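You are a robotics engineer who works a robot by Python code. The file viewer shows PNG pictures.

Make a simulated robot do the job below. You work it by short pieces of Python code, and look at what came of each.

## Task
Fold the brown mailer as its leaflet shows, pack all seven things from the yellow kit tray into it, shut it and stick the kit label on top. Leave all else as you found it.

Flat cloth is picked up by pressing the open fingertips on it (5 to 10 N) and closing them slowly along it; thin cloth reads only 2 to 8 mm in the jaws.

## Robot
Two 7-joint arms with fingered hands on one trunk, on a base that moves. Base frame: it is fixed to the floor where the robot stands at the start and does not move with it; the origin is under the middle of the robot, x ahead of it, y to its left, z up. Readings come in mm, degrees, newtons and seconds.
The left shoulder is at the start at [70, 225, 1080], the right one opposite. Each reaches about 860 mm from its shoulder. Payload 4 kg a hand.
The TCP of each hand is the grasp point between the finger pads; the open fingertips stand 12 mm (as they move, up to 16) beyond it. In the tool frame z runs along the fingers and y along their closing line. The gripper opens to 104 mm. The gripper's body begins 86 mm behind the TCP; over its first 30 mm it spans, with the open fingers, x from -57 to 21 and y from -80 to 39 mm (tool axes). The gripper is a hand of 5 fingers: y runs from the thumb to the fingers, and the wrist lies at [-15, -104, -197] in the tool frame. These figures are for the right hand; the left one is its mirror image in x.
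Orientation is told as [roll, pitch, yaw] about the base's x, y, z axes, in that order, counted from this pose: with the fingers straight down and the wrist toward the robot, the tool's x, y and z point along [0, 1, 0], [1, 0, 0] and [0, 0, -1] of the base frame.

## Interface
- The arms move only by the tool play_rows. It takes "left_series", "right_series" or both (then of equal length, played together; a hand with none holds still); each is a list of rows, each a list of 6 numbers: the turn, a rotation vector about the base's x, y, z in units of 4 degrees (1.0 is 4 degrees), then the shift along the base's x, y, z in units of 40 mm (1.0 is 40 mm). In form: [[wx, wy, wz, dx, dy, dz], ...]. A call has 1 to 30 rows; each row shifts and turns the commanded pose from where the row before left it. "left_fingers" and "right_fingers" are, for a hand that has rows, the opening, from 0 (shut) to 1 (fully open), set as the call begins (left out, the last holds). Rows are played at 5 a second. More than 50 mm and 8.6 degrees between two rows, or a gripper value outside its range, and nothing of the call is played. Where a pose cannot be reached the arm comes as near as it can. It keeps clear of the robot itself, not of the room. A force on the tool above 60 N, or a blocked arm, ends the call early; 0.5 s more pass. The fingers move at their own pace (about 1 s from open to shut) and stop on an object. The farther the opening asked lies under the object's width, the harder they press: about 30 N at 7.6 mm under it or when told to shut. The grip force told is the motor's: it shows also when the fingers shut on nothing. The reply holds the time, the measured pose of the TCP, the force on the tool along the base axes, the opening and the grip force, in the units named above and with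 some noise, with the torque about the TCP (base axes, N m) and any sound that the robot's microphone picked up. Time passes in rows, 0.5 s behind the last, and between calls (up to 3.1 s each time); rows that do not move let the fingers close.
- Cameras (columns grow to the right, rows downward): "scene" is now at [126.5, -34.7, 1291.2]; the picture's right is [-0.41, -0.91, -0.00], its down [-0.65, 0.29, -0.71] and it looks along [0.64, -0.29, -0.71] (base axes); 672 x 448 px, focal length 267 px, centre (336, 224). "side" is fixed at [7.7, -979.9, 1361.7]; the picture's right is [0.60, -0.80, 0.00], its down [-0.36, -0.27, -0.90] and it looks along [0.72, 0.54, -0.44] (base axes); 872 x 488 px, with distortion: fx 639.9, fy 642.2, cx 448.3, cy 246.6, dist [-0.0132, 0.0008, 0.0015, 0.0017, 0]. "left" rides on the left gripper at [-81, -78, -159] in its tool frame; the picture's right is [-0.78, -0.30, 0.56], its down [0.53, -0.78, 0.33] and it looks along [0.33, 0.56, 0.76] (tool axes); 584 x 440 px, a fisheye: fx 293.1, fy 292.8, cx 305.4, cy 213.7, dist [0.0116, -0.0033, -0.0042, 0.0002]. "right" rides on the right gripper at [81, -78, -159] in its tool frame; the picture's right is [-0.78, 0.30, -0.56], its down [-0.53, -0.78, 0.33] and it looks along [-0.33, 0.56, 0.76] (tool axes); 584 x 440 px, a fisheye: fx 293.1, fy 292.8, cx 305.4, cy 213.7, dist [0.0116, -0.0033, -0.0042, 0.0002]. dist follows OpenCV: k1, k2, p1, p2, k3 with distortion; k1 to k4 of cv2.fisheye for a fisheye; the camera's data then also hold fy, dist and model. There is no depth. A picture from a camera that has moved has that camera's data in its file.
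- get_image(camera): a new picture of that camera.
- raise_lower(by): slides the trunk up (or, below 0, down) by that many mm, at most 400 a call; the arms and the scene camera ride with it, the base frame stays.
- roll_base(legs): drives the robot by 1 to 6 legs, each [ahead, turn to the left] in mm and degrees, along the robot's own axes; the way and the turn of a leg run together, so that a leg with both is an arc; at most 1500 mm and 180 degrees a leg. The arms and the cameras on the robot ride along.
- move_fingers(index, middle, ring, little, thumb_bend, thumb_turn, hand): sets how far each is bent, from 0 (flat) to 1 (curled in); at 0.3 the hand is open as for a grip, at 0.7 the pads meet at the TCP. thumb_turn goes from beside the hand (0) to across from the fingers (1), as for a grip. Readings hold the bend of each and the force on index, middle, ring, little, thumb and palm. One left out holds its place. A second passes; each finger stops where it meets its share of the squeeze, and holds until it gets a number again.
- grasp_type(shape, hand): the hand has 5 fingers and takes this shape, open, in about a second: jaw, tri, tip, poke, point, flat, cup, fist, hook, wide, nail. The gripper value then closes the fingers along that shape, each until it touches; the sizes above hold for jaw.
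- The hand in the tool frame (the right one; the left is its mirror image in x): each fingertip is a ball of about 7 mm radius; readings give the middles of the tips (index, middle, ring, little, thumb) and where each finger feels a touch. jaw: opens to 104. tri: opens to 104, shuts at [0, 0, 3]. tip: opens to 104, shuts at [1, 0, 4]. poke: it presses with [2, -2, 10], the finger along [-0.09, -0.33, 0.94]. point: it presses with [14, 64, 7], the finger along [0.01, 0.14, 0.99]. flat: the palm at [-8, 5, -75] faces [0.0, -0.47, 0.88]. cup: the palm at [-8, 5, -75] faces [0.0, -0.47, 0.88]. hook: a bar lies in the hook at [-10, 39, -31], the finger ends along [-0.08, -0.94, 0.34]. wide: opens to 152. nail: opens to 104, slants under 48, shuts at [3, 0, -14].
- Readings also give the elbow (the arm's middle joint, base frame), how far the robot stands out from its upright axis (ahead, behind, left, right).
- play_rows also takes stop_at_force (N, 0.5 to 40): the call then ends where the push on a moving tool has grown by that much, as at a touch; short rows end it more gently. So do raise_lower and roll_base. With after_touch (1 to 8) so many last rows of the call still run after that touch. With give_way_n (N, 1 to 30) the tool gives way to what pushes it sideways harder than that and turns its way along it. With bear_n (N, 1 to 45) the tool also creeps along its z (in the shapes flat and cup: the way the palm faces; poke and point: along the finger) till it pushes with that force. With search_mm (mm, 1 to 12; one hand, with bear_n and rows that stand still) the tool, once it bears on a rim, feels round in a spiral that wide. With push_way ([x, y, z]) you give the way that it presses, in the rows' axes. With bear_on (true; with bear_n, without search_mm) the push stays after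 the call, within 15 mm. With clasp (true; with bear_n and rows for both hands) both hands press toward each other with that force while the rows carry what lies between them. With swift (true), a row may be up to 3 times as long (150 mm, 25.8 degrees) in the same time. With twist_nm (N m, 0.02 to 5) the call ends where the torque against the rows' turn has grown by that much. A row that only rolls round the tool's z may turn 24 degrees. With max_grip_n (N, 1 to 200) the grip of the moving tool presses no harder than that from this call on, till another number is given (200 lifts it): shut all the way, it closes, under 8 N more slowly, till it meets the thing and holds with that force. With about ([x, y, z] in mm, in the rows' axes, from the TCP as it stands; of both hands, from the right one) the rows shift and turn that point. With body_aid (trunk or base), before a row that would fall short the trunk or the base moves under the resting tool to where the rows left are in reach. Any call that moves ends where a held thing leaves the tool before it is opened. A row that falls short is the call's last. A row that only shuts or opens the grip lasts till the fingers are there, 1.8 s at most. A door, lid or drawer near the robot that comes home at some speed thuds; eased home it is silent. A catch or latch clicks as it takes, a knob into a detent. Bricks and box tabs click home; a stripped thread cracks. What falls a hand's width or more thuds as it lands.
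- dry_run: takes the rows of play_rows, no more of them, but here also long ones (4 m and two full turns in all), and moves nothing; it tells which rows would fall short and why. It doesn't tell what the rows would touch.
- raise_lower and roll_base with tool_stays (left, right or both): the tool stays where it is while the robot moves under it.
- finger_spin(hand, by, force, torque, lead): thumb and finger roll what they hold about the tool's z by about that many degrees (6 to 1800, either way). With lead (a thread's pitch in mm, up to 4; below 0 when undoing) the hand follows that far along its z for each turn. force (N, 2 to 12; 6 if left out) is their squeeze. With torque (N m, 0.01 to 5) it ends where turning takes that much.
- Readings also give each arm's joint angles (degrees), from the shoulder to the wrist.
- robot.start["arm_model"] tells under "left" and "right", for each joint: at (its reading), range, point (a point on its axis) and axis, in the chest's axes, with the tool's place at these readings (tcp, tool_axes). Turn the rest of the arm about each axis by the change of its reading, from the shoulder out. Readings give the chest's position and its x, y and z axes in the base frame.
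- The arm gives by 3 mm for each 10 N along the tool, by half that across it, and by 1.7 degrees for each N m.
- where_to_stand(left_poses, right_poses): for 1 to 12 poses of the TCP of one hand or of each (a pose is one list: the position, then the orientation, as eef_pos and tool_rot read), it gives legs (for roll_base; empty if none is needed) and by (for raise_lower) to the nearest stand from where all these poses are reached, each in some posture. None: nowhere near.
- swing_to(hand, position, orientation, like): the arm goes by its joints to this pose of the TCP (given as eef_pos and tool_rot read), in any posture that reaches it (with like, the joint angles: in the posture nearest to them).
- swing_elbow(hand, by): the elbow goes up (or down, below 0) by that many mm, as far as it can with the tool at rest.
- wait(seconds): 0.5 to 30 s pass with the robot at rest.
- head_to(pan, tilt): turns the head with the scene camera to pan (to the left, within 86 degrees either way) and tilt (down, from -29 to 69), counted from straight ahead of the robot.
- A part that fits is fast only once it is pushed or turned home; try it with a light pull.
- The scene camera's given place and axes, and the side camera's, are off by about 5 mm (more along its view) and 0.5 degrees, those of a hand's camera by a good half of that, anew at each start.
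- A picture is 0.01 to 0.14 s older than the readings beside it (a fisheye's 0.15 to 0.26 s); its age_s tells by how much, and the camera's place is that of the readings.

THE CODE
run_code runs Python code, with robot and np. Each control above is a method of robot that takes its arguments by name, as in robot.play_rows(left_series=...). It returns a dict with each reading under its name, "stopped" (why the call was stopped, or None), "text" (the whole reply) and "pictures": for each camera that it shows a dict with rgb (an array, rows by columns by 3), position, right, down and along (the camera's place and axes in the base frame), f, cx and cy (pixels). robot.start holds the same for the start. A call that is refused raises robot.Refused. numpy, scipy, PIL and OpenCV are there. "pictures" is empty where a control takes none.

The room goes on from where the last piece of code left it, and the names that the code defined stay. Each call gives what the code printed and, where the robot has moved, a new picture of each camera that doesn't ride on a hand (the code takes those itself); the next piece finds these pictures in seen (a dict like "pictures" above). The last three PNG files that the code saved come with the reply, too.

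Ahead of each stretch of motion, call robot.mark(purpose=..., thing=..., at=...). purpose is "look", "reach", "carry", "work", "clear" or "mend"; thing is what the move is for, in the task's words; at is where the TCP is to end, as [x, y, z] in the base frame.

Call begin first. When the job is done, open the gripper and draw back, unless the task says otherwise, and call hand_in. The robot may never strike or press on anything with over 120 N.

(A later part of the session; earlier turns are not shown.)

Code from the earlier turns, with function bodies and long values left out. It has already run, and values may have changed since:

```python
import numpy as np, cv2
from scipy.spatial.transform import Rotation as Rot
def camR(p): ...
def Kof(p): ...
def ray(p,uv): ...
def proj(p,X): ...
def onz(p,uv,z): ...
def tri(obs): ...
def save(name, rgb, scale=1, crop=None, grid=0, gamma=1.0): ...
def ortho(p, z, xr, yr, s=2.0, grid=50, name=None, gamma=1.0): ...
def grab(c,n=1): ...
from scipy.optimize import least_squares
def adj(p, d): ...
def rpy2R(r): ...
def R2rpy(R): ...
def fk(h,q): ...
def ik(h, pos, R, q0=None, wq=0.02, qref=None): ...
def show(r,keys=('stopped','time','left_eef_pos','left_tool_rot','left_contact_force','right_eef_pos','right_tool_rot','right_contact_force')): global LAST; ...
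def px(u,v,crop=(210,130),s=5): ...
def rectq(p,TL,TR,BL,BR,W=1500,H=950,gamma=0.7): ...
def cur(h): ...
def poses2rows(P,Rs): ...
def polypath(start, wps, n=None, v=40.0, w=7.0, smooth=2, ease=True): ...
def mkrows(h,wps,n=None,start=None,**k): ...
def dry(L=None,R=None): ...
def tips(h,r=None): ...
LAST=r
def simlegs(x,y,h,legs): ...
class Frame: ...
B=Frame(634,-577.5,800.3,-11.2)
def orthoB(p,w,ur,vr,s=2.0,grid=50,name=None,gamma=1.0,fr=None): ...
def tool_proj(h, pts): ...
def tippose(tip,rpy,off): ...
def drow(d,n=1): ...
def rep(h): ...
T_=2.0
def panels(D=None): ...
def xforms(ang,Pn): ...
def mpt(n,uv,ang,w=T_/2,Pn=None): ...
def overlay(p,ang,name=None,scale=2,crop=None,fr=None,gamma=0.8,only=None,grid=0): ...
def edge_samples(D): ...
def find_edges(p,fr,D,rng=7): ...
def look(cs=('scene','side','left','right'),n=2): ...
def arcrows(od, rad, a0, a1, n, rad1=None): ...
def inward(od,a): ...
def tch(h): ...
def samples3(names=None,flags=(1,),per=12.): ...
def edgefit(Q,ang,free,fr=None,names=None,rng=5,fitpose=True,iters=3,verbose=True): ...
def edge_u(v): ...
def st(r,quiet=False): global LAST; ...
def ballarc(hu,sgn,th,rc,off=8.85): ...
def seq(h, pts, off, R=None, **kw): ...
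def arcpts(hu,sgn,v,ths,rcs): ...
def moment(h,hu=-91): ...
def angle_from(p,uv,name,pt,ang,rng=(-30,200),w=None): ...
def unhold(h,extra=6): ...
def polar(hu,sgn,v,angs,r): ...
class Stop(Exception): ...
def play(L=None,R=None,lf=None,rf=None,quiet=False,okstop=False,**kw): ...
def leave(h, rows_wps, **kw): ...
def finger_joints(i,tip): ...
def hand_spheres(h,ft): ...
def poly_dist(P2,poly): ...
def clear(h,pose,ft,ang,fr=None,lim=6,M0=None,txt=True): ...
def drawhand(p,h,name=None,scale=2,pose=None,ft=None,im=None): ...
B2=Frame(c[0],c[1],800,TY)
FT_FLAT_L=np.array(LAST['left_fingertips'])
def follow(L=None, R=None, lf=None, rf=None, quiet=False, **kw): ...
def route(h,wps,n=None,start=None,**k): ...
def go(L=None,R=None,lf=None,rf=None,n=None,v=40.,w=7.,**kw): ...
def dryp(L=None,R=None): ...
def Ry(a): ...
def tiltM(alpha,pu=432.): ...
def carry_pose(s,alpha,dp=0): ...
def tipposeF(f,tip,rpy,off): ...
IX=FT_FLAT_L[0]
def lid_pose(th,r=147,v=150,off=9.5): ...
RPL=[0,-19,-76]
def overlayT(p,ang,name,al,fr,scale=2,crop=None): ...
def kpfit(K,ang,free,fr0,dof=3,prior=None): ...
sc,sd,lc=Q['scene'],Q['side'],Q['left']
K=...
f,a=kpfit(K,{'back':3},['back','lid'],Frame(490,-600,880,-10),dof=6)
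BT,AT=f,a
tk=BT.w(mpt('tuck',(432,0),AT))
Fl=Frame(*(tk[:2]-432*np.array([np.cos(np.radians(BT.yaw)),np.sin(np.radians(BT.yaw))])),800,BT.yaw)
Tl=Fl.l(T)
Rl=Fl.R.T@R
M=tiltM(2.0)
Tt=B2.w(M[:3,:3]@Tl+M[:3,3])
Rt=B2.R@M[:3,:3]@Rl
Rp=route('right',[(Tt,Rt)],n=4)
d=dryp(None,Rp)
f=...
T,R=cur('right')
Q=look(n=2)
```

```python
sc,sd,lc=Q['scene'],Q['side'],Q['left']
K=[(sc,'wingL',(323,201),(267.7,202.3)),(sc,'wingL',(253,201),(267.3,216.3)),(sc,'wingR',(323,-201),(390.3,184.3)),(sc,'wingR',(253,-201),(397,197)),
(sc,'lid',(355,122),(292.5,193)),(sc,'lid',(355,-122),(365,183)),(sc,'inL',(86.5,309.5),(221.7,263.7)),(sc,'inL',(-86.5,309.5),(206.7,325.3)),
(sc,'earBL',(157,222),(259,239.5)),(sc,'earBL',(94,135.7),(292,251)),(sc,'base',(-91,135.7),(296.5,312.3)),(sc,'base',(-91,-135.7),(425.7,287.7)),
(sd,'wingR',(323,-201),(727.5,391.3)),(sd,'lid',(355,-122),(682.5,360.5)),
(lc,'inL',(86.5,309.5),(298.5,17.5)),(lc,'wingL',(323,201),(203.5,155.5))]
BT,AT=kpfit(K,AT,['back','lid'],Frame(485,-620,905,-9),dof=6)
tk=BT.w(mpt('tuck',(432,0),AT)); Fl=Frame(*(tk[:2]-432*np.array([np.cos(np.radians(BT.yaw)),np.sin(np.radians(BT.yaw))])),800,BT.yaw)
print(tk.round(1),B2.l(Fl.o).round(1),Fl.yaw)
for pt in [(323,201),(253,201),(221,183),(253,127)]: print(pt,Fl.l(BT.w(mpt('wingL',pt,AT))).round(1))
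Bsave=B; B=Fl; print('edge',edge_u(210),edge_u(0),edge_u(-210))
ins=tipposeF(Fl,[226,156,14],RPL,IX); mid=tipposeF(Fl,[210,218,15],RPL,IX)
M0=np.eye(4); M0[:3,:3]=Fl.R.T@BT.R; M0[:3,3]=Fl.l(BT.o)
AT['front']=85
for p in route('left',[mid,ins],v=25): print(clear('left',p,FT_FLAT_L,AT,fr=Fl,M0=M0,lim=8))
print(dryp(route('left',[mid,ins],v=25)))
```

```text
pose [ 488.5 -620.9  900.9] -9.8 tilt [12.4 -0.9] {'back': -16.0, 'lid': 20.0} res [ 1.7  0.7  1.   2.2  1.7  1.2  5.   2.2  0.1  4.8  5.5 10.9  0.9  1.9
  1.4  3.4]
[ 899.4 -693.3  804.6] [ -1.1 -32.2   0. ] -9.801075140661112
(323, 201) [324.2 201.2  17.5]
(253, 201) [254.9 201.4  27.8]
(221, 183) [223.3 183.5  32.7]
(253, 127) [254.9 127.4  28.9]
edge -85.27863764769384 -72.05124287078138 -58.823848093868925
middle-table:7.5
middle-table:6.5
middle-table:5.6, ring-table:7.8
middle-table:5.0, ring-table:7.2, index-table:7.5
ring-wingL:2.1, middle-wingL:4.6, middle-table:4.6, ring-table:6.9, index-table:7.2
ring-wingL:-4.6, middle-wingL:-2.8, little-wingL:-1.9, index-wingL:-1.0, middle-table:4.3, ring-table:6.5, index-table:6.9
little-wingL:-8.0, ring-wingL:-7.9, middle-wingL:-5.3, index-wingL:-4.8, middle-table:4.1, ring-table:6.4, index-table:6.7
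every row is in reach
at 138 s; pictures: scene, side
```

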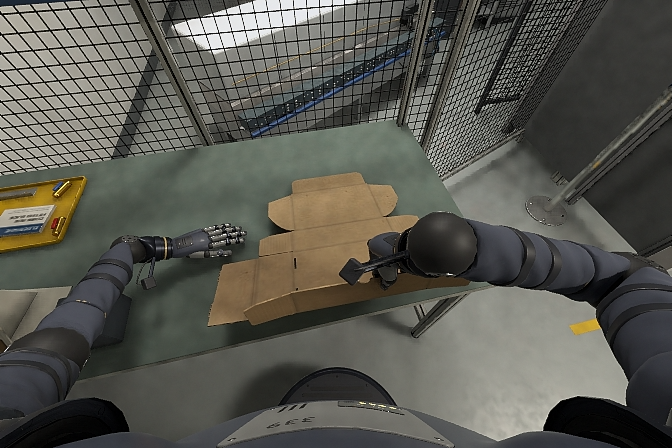

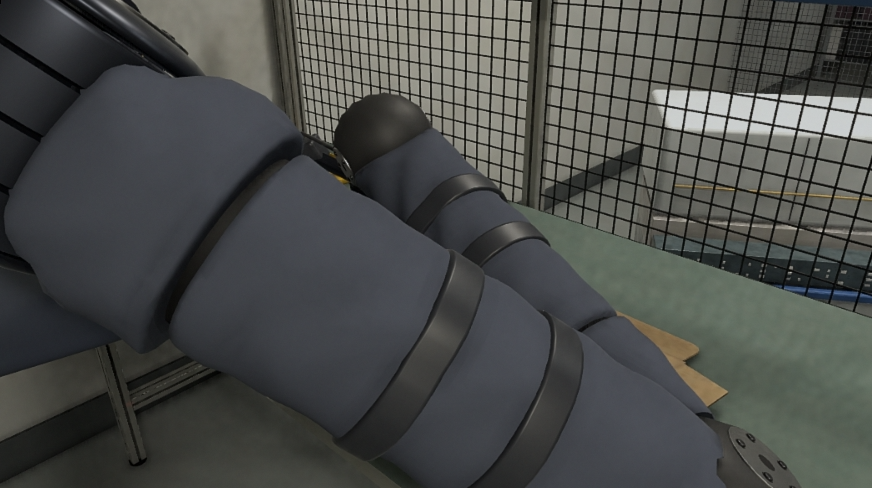

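```python
K2=[k for k in K if k[1]!='base']
BT,AT=kpfit(K2,{'back':4,'lid':2.3},[],Frame(485,-620,905,-9),dof=6)
BT,AT=kpfit(K2,{'back':4,'lid':2.3},['back'],Frame(485,-620,905,-9),dof=6)
tk=BT.w(mpt('tuck',(432,0),AT)); Fl=Frame(*(tk[:2]-432*np.array([np.cos(np.radians(BT.yaw)),np.sin(np.radians(BT.yaw))])),800,BT.yaw)
print(tk.round(1),B2.l(Fl.o).round(1),Fl.yaw)
for pt in [(323,201),(253,201),(221,183),(253,127)]: print(pt,Fl.l(BT.w(mpt('wingL',pt,AT))).round(1))
B=Fl; print('edge',edge_u(210),edge_u(0),edge_u(-210))
AT['front']=95
overlay(Q['scene'],AT,'a.png',4,(180,155,490,340),fr=BT)
```

```text
pose [ 485.8 -620.5  902.7] -9.9 tilt [18.6 -0.3] {} res [ 2.4  2.2  1.1  1.4  1.9  1.   2.6  4.6  2.1  2.6  0.9  0.8 13.8  0.8]
pose [ 483.9 -616.3  896.5] -10.6 tilt [ 9.5 -0.9] {'back': -6.8} res [2.6 2.9 0.9 0.8 1.8 0.4 5.  0.4 3.8 4.8 0.4 0.7 1.  1. ]
[ 896.4 -694.9  796.7] [ -3.5 -28.2   0. ] -10.584520618642278
(323, 201) [326.2 201.4  20. ]
(253, 201) [258.3 201.6  37. ]
(221, 183) [227.3 183.8  45. ]
(253, 127) [258.3 127.6  38.1]
edge -85.81698877672552 -69.70405886797577 -53.59112895922601
at 138 s; pictures: a.png
```

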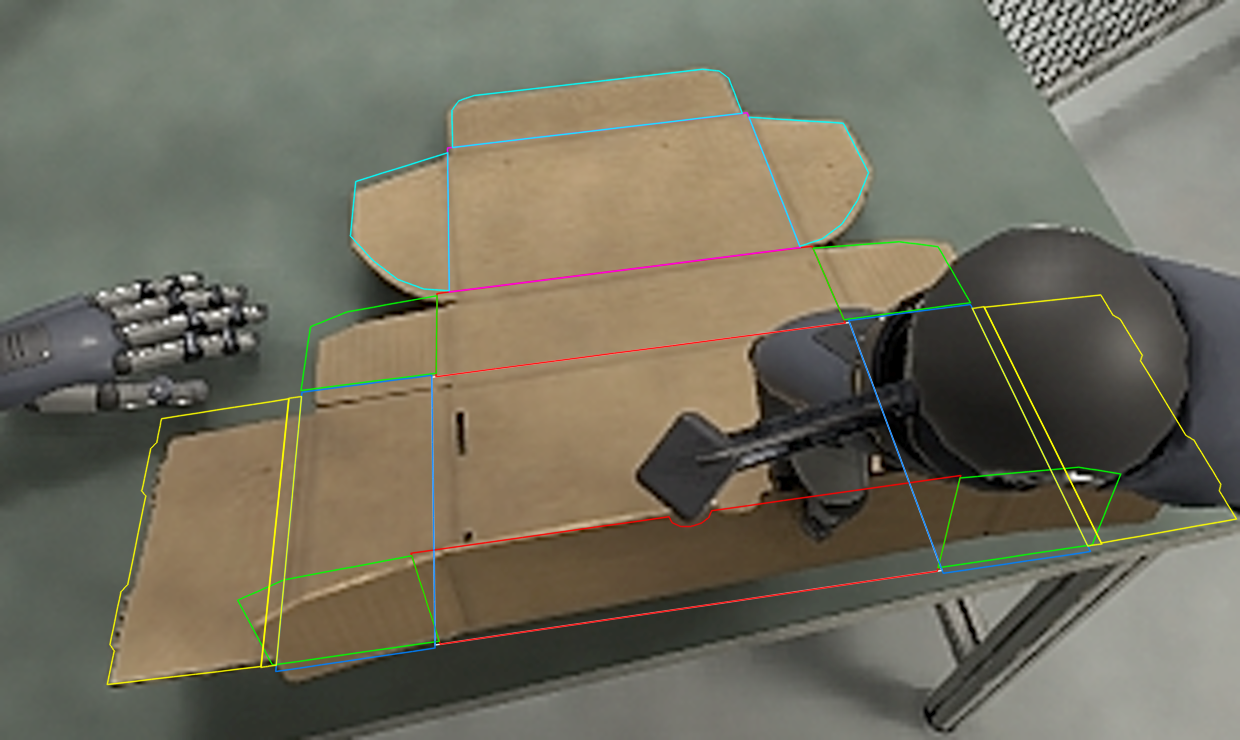

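```python
K2=[k for k in K if not (k[1]=='inL' and k[0] is lc)]
BT,AT=kpfit(K2,{'back':4,'lid':2.3},['back','lid'],Frame(485,-625,905,-8),dof=6)
tk=BT.w(mpt('tuck',(432,0),AT)); Fl=Frame(*(tk[:2]-432*np.array([np.cos(np.radians(BT.yaw)),np.sin(np.radians(BT.yaw))])),800,BT.yaw)
print(tk.round(1),B2.l(Fl.o).round(1),Fl.yaw)
for pt in [(323,201),(253,201),(221,183),(253,127)]: print(pt,Fl.l(BT.w(mpt('wingL',pt,AT))).round(1))
B=Fl; print('edge',edge_u(210),edge_u(0),edge_u(-210))
AT['front']=95
overlay(Q['scene'],AT,'a.png',4,(180,155,490,340),fr=BT); overlay(Q['left'],AT,'b.png',4,(180,0,400,180),fr=BT)
```

```text
pose [ 479.9 -628.9  911.6] -8.2 tilt [19.2  0.1] {'back': 3.7, 'lid': 1.7} res [0.4 0.5 1.  0.4 0.4 0.9 0.6 0.8 0.3 0.4 1.4 2.4 0.4 1.1 7.7]
[ 892.3 -688.4  798.6] [ -9.2 -39.8   0. ] -8.242122448300579
(323, 201) [326.2 200.9  25.2]
(253, 201) [258.2 200.9  42. ]
(221, 183) [227.1 182.9  49.6]
(253, 127) [258.2 126.9  41.8]
edge -71.34695861169253 -63.847689903717395 -56.34842119574227
at 138 s; pictures: a.png, b.png
```

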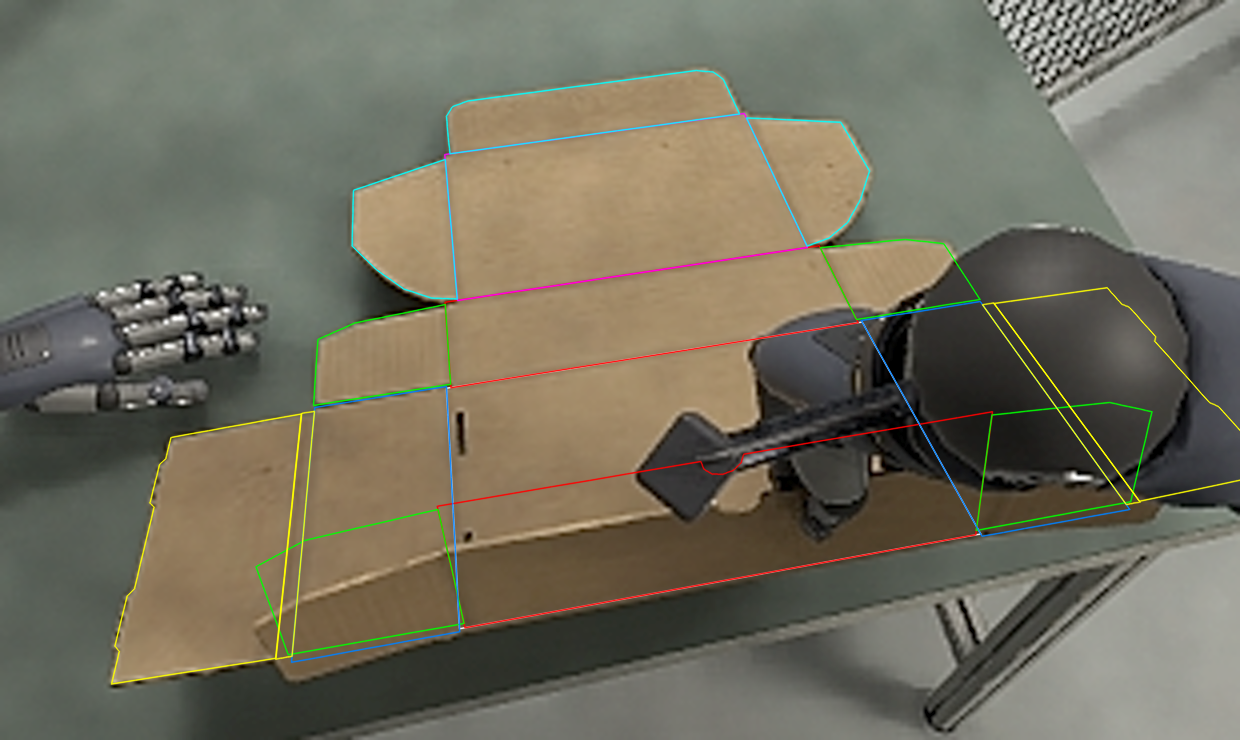

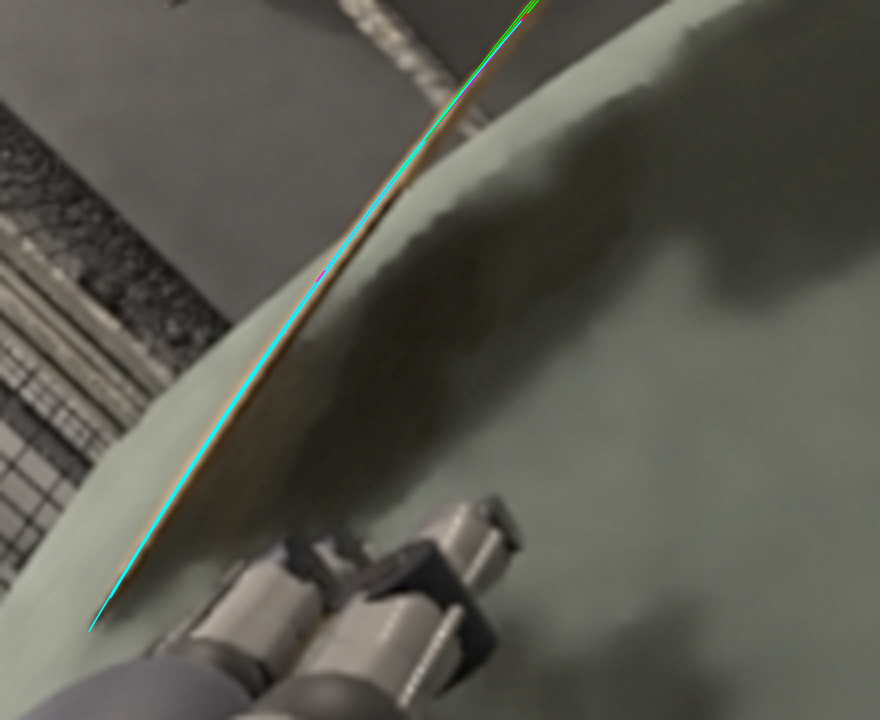

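```python
ins=tipposeF(Fl,[228,153,14],RPL,IX); mid=tipposeF(Fl,[212,218,15],RPL,IX)
M0=np.eye(4); M0[:3,:3]=Fl.R.T@BT.R; M0[:3,3]=Fl.l(BT.o); AT['front']=72
print(clear('left',ins,FT_FLAT_L,AT,fr=Fl,M0=M0,lim=8))
robot.mark(purpose='reach',thing="mailer's lid (fingers under its left wing)",at=ins[0].round().tolist())
go(L=[mid,ins],v=28)
T,R=cur('right'); Tl=Fl.l(T); rl=R2rpy(Fl.R.T@R); print(Tl,rl)
tgt=(Fl.w([-111,Tl[1],60.5]),Fl.rot([0,-11,rl[2]*0.4]))
midp=(Fl.w([-98,Tl[1],135]),Fl.rot([0,3,rl[2]*0.7]))
Rp=route('right',[midp,tgt],v=28); d=dryp(None,Rp); print(d)
if 'short' not in d:
    robot.mark(purpose='carry',thing='brown mailer (set its front down)',at=tgt[0].round().tolist())
    follow(None,Rp)
    Q=look(n=1); overlay(Q['scene'],{'front':72,'back':10},'a.png',4,(180,155,490,360)); overlay(Q['right'],{'front':72,'back':10},'b.png',2)
```

```text
little-wingL:-1.6, ring-wingL:4.0, middle-table:4.1, ring-table:6.4, index-table:6.7, middle-wingL:7.7
t 140.0
   L [217.4, 235.9, -40.7] [-0.5, -18.8, -75.9] F [0.3, -0.4, 0.0] open 95.9 ff [0.0, 0.0, 0.0, 0.1, 0.0, 0.0]
   R [-62.7, -39.5, 205.9] [0.2, 14.1, 7.5] F [-0.4, -0.2, -1.4] open 0.3 ff [9.7, 4.0, 2.1, 0.1, 15.7, 0.1]
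[-62.67596765 -39.51443306 205.9       ] [ 0.2        14.1         7.54212245]
right hand would fall short: row 2, 3, 4 (row 2: joint 4 at its end (1 is at the shoulder); short by 14.0 mm and 2.0 degrees; another posture of the arm reaches the last pose; with body_aid the robot looks for a place from which the rows are in reach)
at 140 s; pictures: scene, side
```

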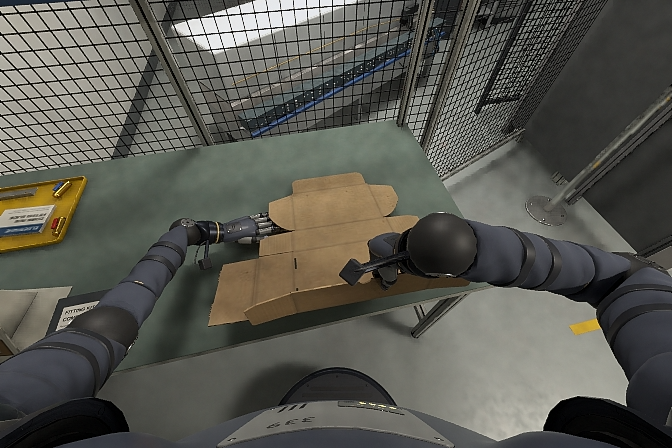

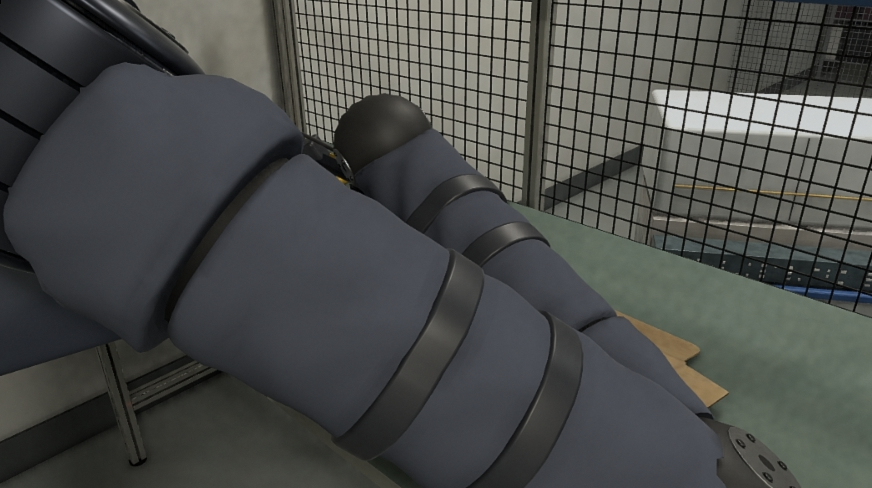

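```python
tgt=(Fl.w([-109,Tl[1],60.5]),Fl.rot([0,-4,4]))
midp=(Fl.w([-90,Tl[1],135]),Fl.rot([0,12,6]))
Rp=route('right',[midp,tgt],v=28); d=dryp(None,Rp); print(d)
if 'short' not in d:
    robot.mark(purpose='carry',thing='brown mailer (set its front down)',at=tgt[0].round().tolist())
    follow(None,Rp)
    Q=look(n=1); overlay(Q['scene'],{'front':72,'back':10},'a.png',4,(180,155,490,360)); overlay(Q['right'],{'front':72,'back':10},'b.png',2)
```

```text
every row is in reach
t 141.9
   L [217.6, 235.8, -40.9] [-0.3, -18.8, -75.7] F [-0.8, -0.1, -1.1] open 95.9 ff [0.0, 0.5, 0.0, 0.0, 0.1, 0.0]
   R [-108.8, -38.7, 59.4] [-0.4, -3.8, 4.1] F [0.5, 0.4, 0.2] open 0.3 ff [8.8, 4.3, 2.5, 0.0, 15.6, 0.0]
at 142 s; pictures: scene, side, a.png, b.png
```

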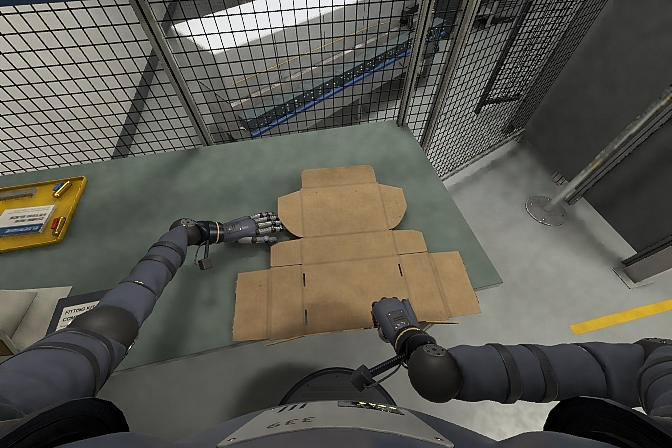

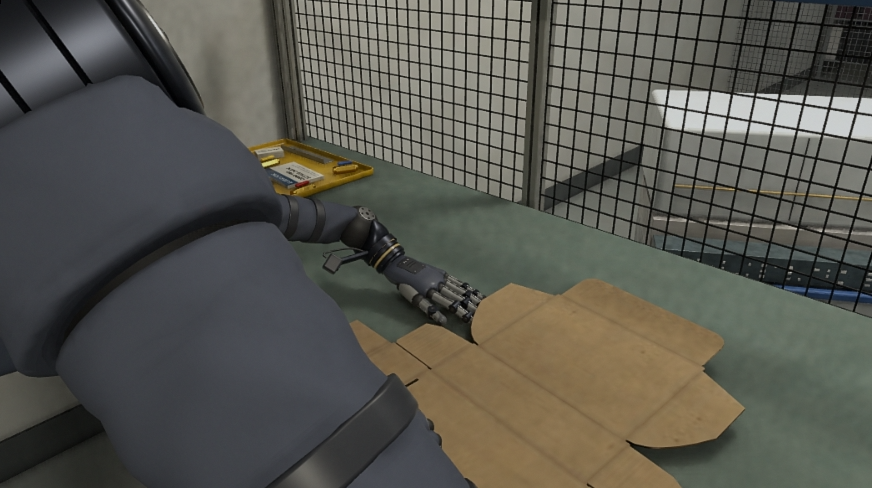

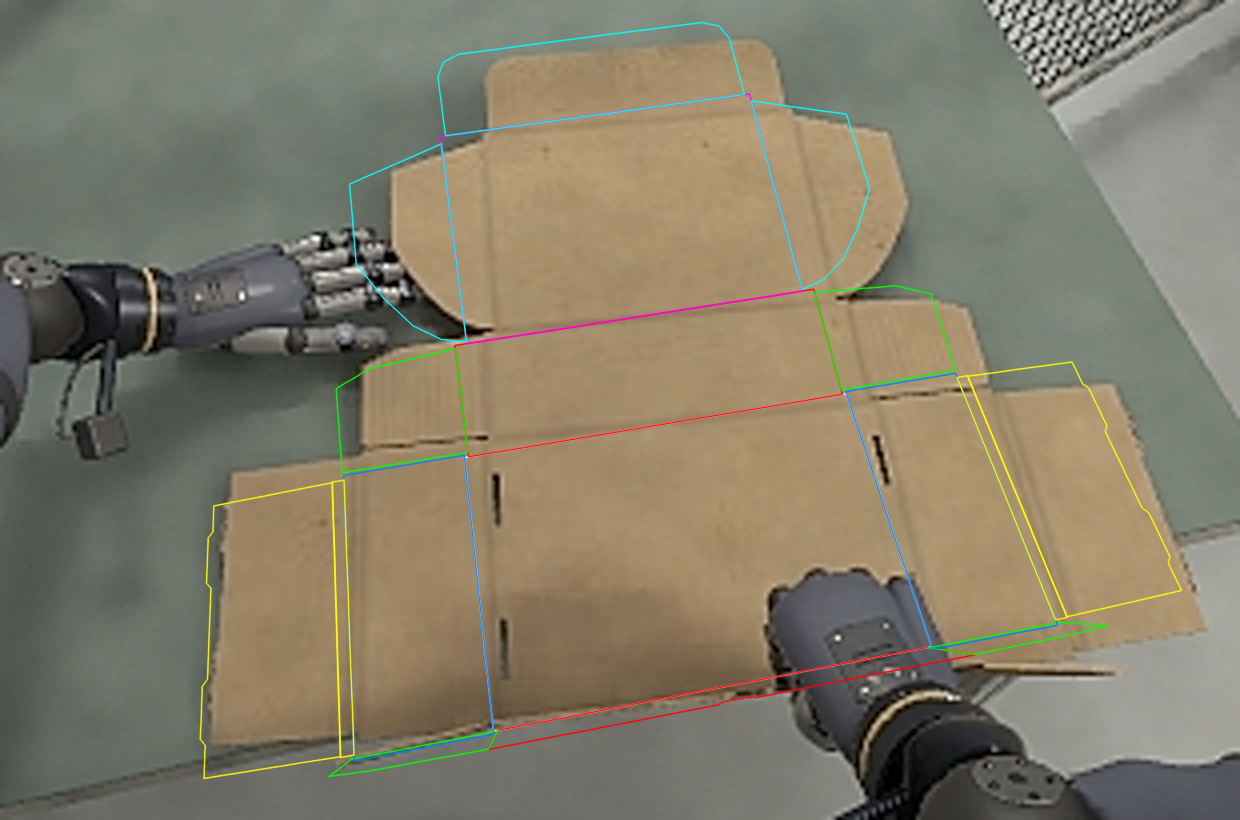

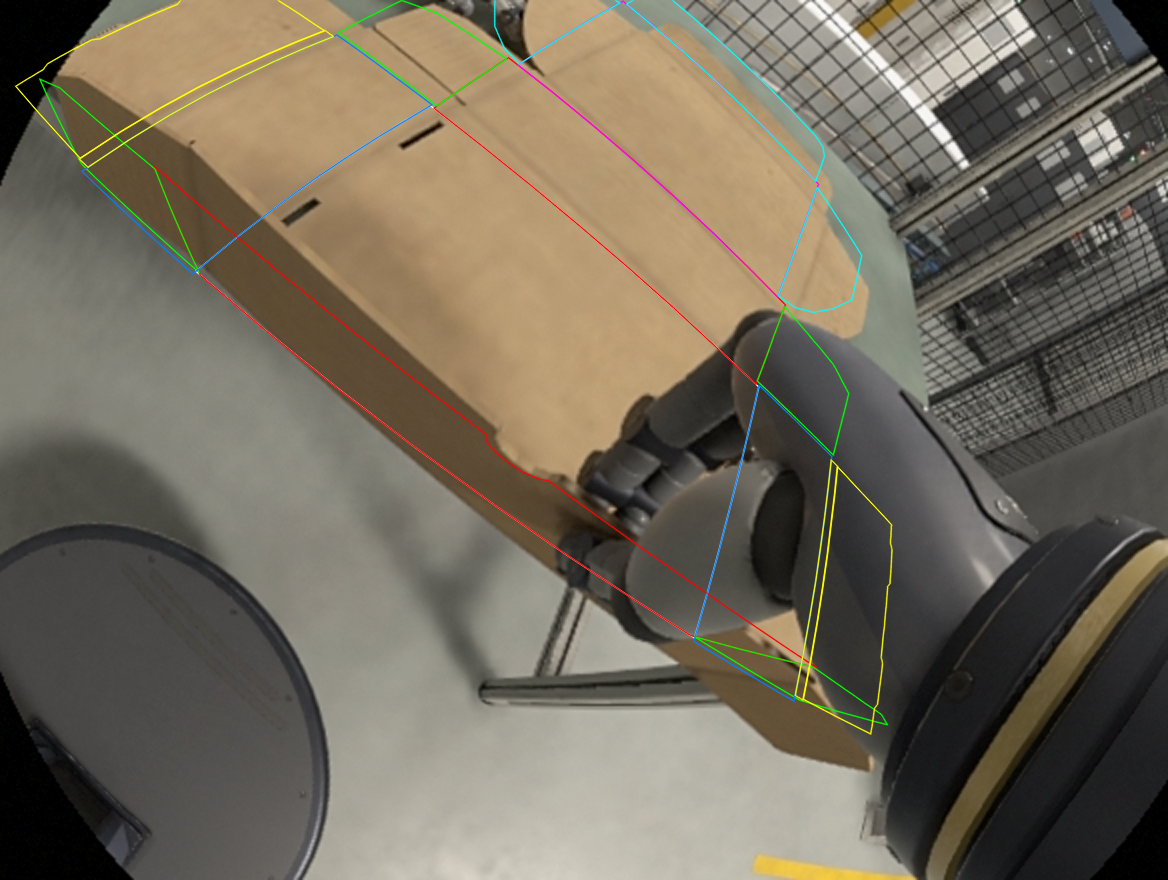

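```python
Q=look(n=2); print(tch('left'),B.l(tips('left')).round(1))
save('a.png',Q['scene']['rgb'],4,(200,155,510,360),grid=10,gamma=0.8)
save('b.png',Q['side']['rgb'],4,(390,260,760,488),grid=10,gamma=0.8)
save('c.png',Q['left']['rgb'],5,(170,0,400,200),grid=10,gamma=0.7)
```

```text
[None, [10.7, 93.9, -41.7], None, None, None] [[226.1 152.2  13.9]
 [251.3 147.6  11.2]
 [270.5 161.9  11.7]
 [285.9 190.9  17.3]
 [188.4 187.2  22.4]]
at 142 s; pictures: a.png, b.png, c.png
```

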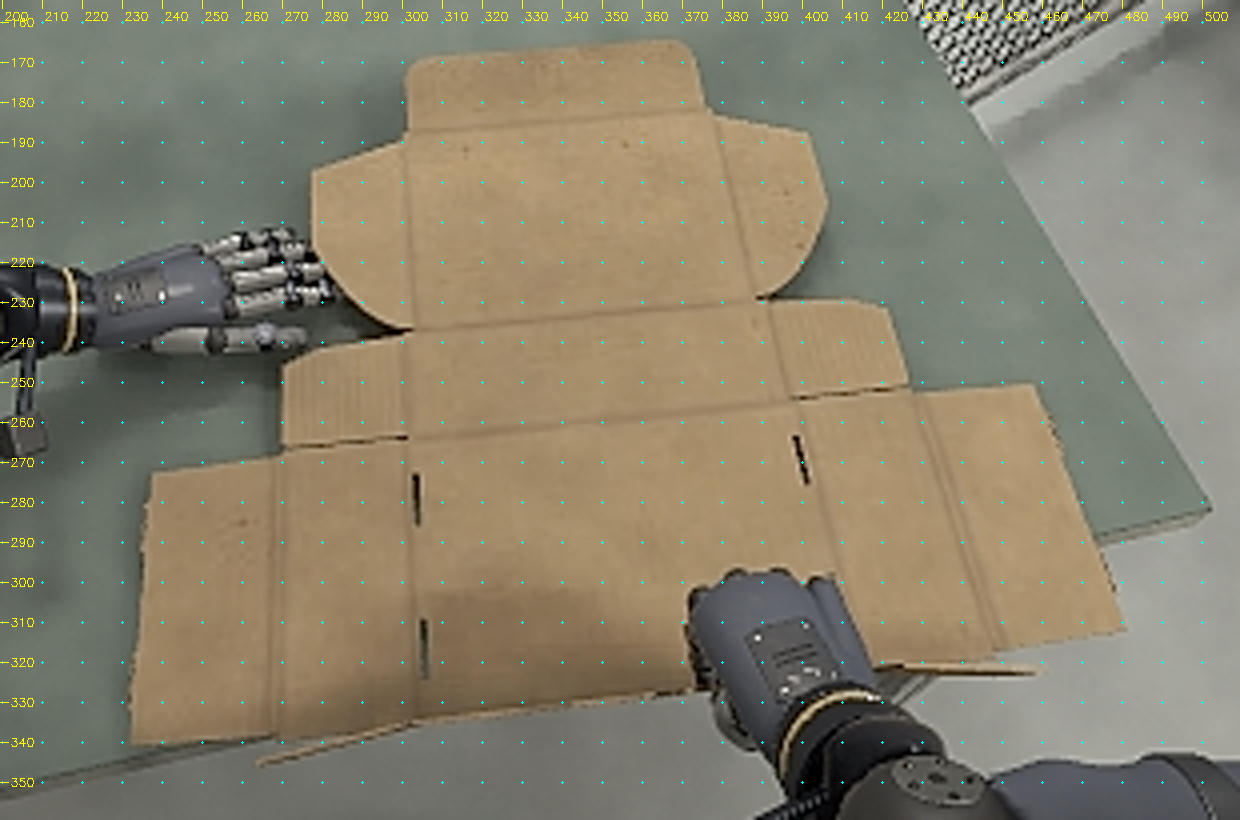

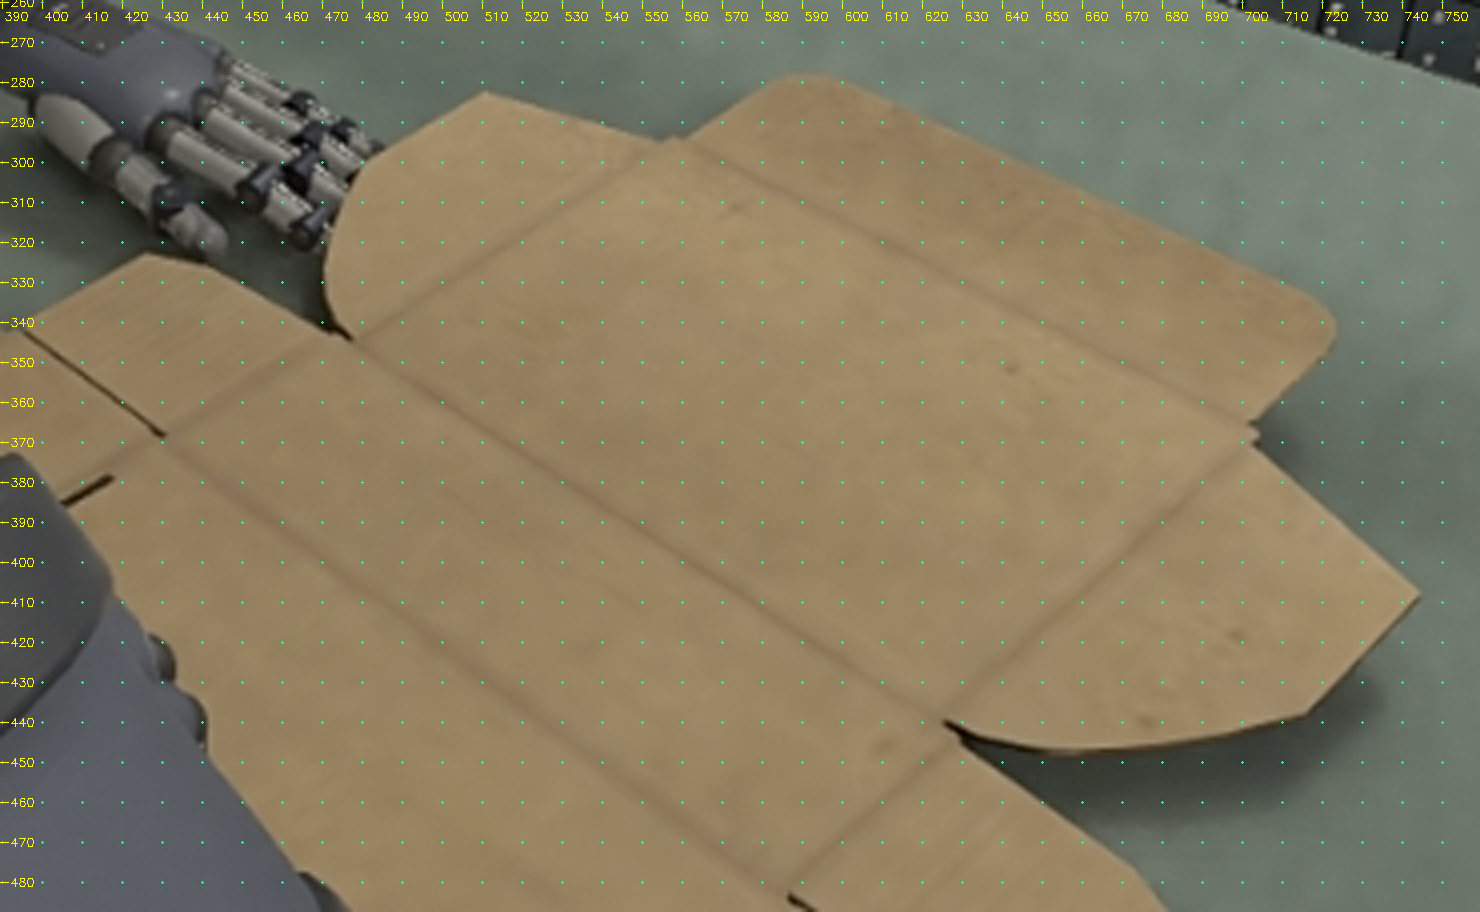

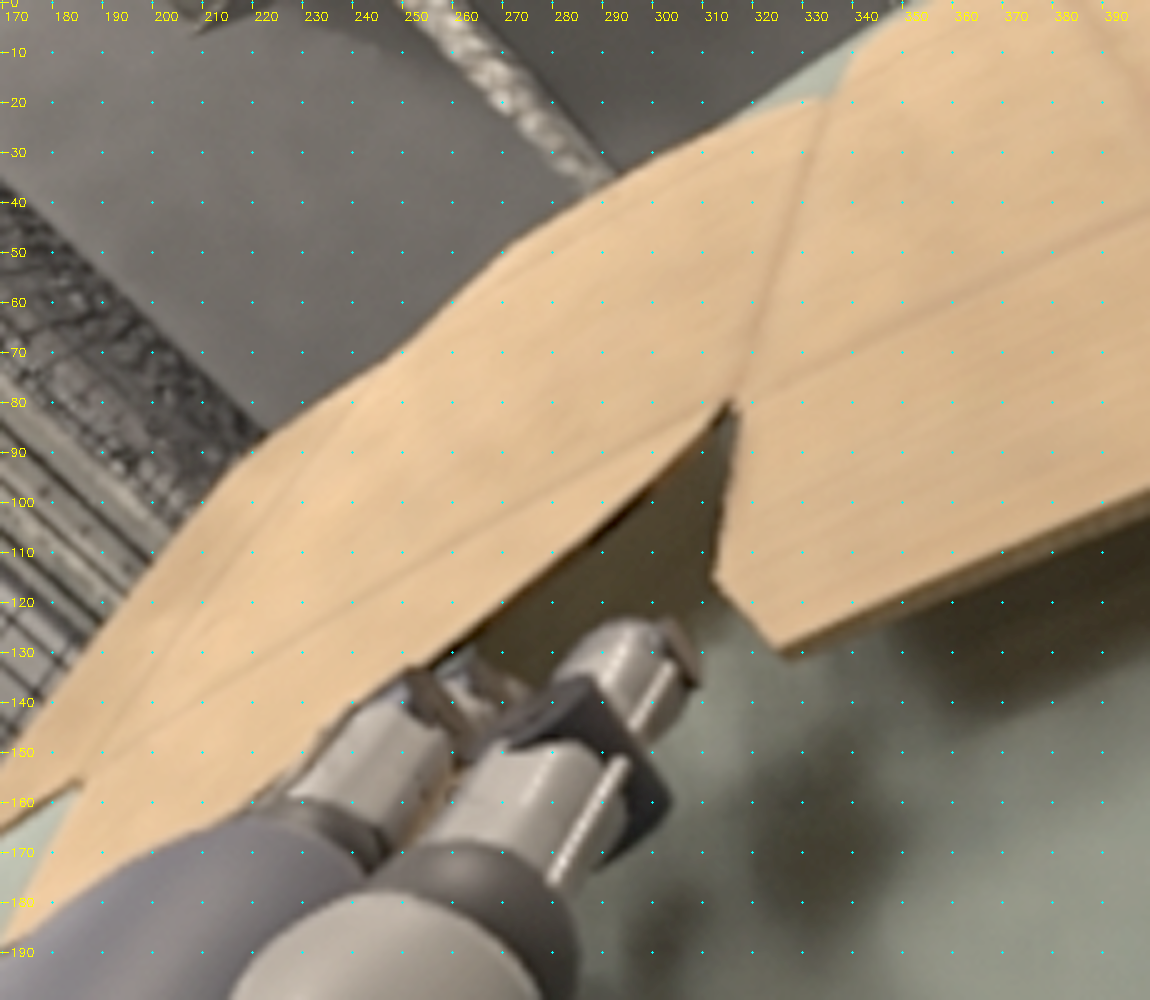

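```python
sc,sd,lc=Q['scene'],Q['side'],Q['left']
K=[(sc,'wingL',(323,201),(277.3,197.3)),(sc,'wingR',(323,-201),(401.3,187.5)),(sc,'wingR',(253,-201),(406.3,205)),
(sc,'inL',(86.5,309.5),(237.3,273)),(sc,'inL',(-86.5,309.5),(232.3,340.3)),(sc,'inR',(86.5,-309.5),(457.7,250.5)),(sc,'inR',(-86.5,-309.5),(481,311.7)),
(sc,'earBL',(157,222),(270,246)),(sc,'earBL',(94,135.7),(301.3,263.7)),(sc,'earBR',(94,-135.7),(397,254)),
(sd,'wingR',(323,-201),(744,408)),(sd,'wingR',(253,-201),(716,438)),(sd,'wingL',(323,201),(510.5,282.3)),(sd,'earBL',(94,135.7),(430.3,368)),(sd,'earBL',(157,222),(426.5,322.7)),(sd,'earBR',(94,-135.7),(586.5,483)),
(lc,'earBL',(157,222),(325.5,128.5)),(lc,'earBL',(168,198),(312,115))]
BT,AT=kpfit(K,{'back':0,'lid':0},['back','lid'],Frame(470,-635,810,-12),dof=6)
c=BT.o; B=Frame(c[0],c[1],800,BT.yaw); print(B.o,B.yaw,'edge',edge_u(210),edge_u(0),edge_u(-210))
print(B.l(tips('left')).round(1)); T,R=cur('left'); TP=np.array(tch('left')[1]); print('touch',B.l(T+R@TP).round(1))
for pt in [(323,201),(253,201),(221,183),(253,127)]: print(pt,B.l(BT.w(mpt('wingL',pt,AT))).round(1))
print('right wing',B.l(BT.w(mpt('wingR',(323,-201),AT))).round(1))
FT_FLAT_R=FT_FLAT_L*[-1,1,1]
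```

```text
pose [ 458.2 -635.2  807.6] -12.1 tilt [-1.5  0.9] {'back': 3.7, 'lid': 0.7} res [0.3 0.4 0.8 0.4 1.1 1.4 0.4 0.3 0.3 0.4 1.3 0.4 0.9 0.7 0.6 0.2 0.5 1.7]
[ 458.20050662 -635.17402362  800.        ] -12.05999446006663 edge -80.06206923323609 -58.497430591291554 -36.93279194934702
[[220.1 176.8  13.9]
 [245.5 173.8  11.2]
 [263.8 189.5  11.7]
 [277.2 219.3  17.3]
 [180.2 209.3  22.4]]
touch [240.  191.4  28.8]
(323, 201) [321.8 200.6  36.5]
(253, 201) [252.2 200.7  29.3]
(221, 183) [220.4 182.7  25.8]
(253, 127) [252.2 126.7  28.2]
right wing [ 321.8 -201.4   30.5]
at 142 s; pictures: none, as the robot has not moved
```

```python
T,R=cur('left'); C=T+R@TP
Rn=B.rot([0,-30,-76]); Cn=C+B.R@np.array([0,-4,10.])
pn=(Cn-Rn@TP,Rn)
print(B.l(pn[0]+FT_FLAT_L@Rn.T).round(0).tolist(), clear('left',pn,FT_FLAT_L,{'back':14,'front':72},lim=14))
Lp=route('left',[pn],n=4); d=dryp(Lp); print(d)
if 'short' not in d:
    robot.mark(purpose='carry',thing='brown mailer (farther onto the table)',at=(cur('right')[0]+[62,-21,0]).round().tolist())
    follow(Lp); print(tch('left'))
    x0=np.array(LAST['robot x, y, heading'])
    st(robot.roll_base(legs=[[65,0]])); print(tch('left'),x0,LAST['robot x, y, heading'])
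    Q=look(n=2)
    save('a.png',Q['scene']['rgb'],4,(200,155,510,360),grid=10,gamma=0.8)
    save('b.png',Q['side']['rgb'],3,(400,220,850,488),grid=10,gamma=0.8)
```

```text
[[220.0, 172.0, 26.0], [245.0, 167.0, 25.0], [264.0, 181.0, 25.0], [279.0, 210.0, 24.0], [169.0, 212.0, 22.0]] index-wingL:-5.6, middle-wingL:-1.2, thumb-earBL:-0.3, ring-wingL:4.6, thenar-table:6.6, thumb-table:11.0, wrist-table:12.8
every row is in reach
t 143.2
   L [217.4, 241.9, -44.3] [-0.1, -30.4, -76.3] F [0.3, -0.3, 0.0] open 95.9 ff [0.1, 0.5, 0.0, 0.0, 0.1, 0.0]
   R [-98.9, -38.5, 58.7] [-0.4, -3.8, 8.1] F [-0.2, 0.1, 0.1] open 0.3 ff [9.6, 4.3, 2.0, 0.0, 15.8, 0.1]
[[-12.2, 98.4, -32.4], [9.4, 94.6, -38.7], None, None, None]
t 144.8
   L [279.5, 235.9, -43.9] [0.1, -30.2, -76.1] F [0.8, 0.3, -0.4] open 0.2 ff [0.0, 0.8, 0.0, 0.0, 0.0, 0.1]
   R [-37.5, -45.3, 62.4] [-0.3, -4.0, 7.9] F [-0.8, -1.2, 4.4] open 0.3 ff [12.7, 3.6, 1.1, 0.0, 17.1, 0.1]
[None, [7.5, 110.2, -27.6], None, None, None] [ 112.9 -468.5  -18.7] [176.5, -491.5, -18.2]
at 145 s; pictures: scene, side, a.png, b.png
```

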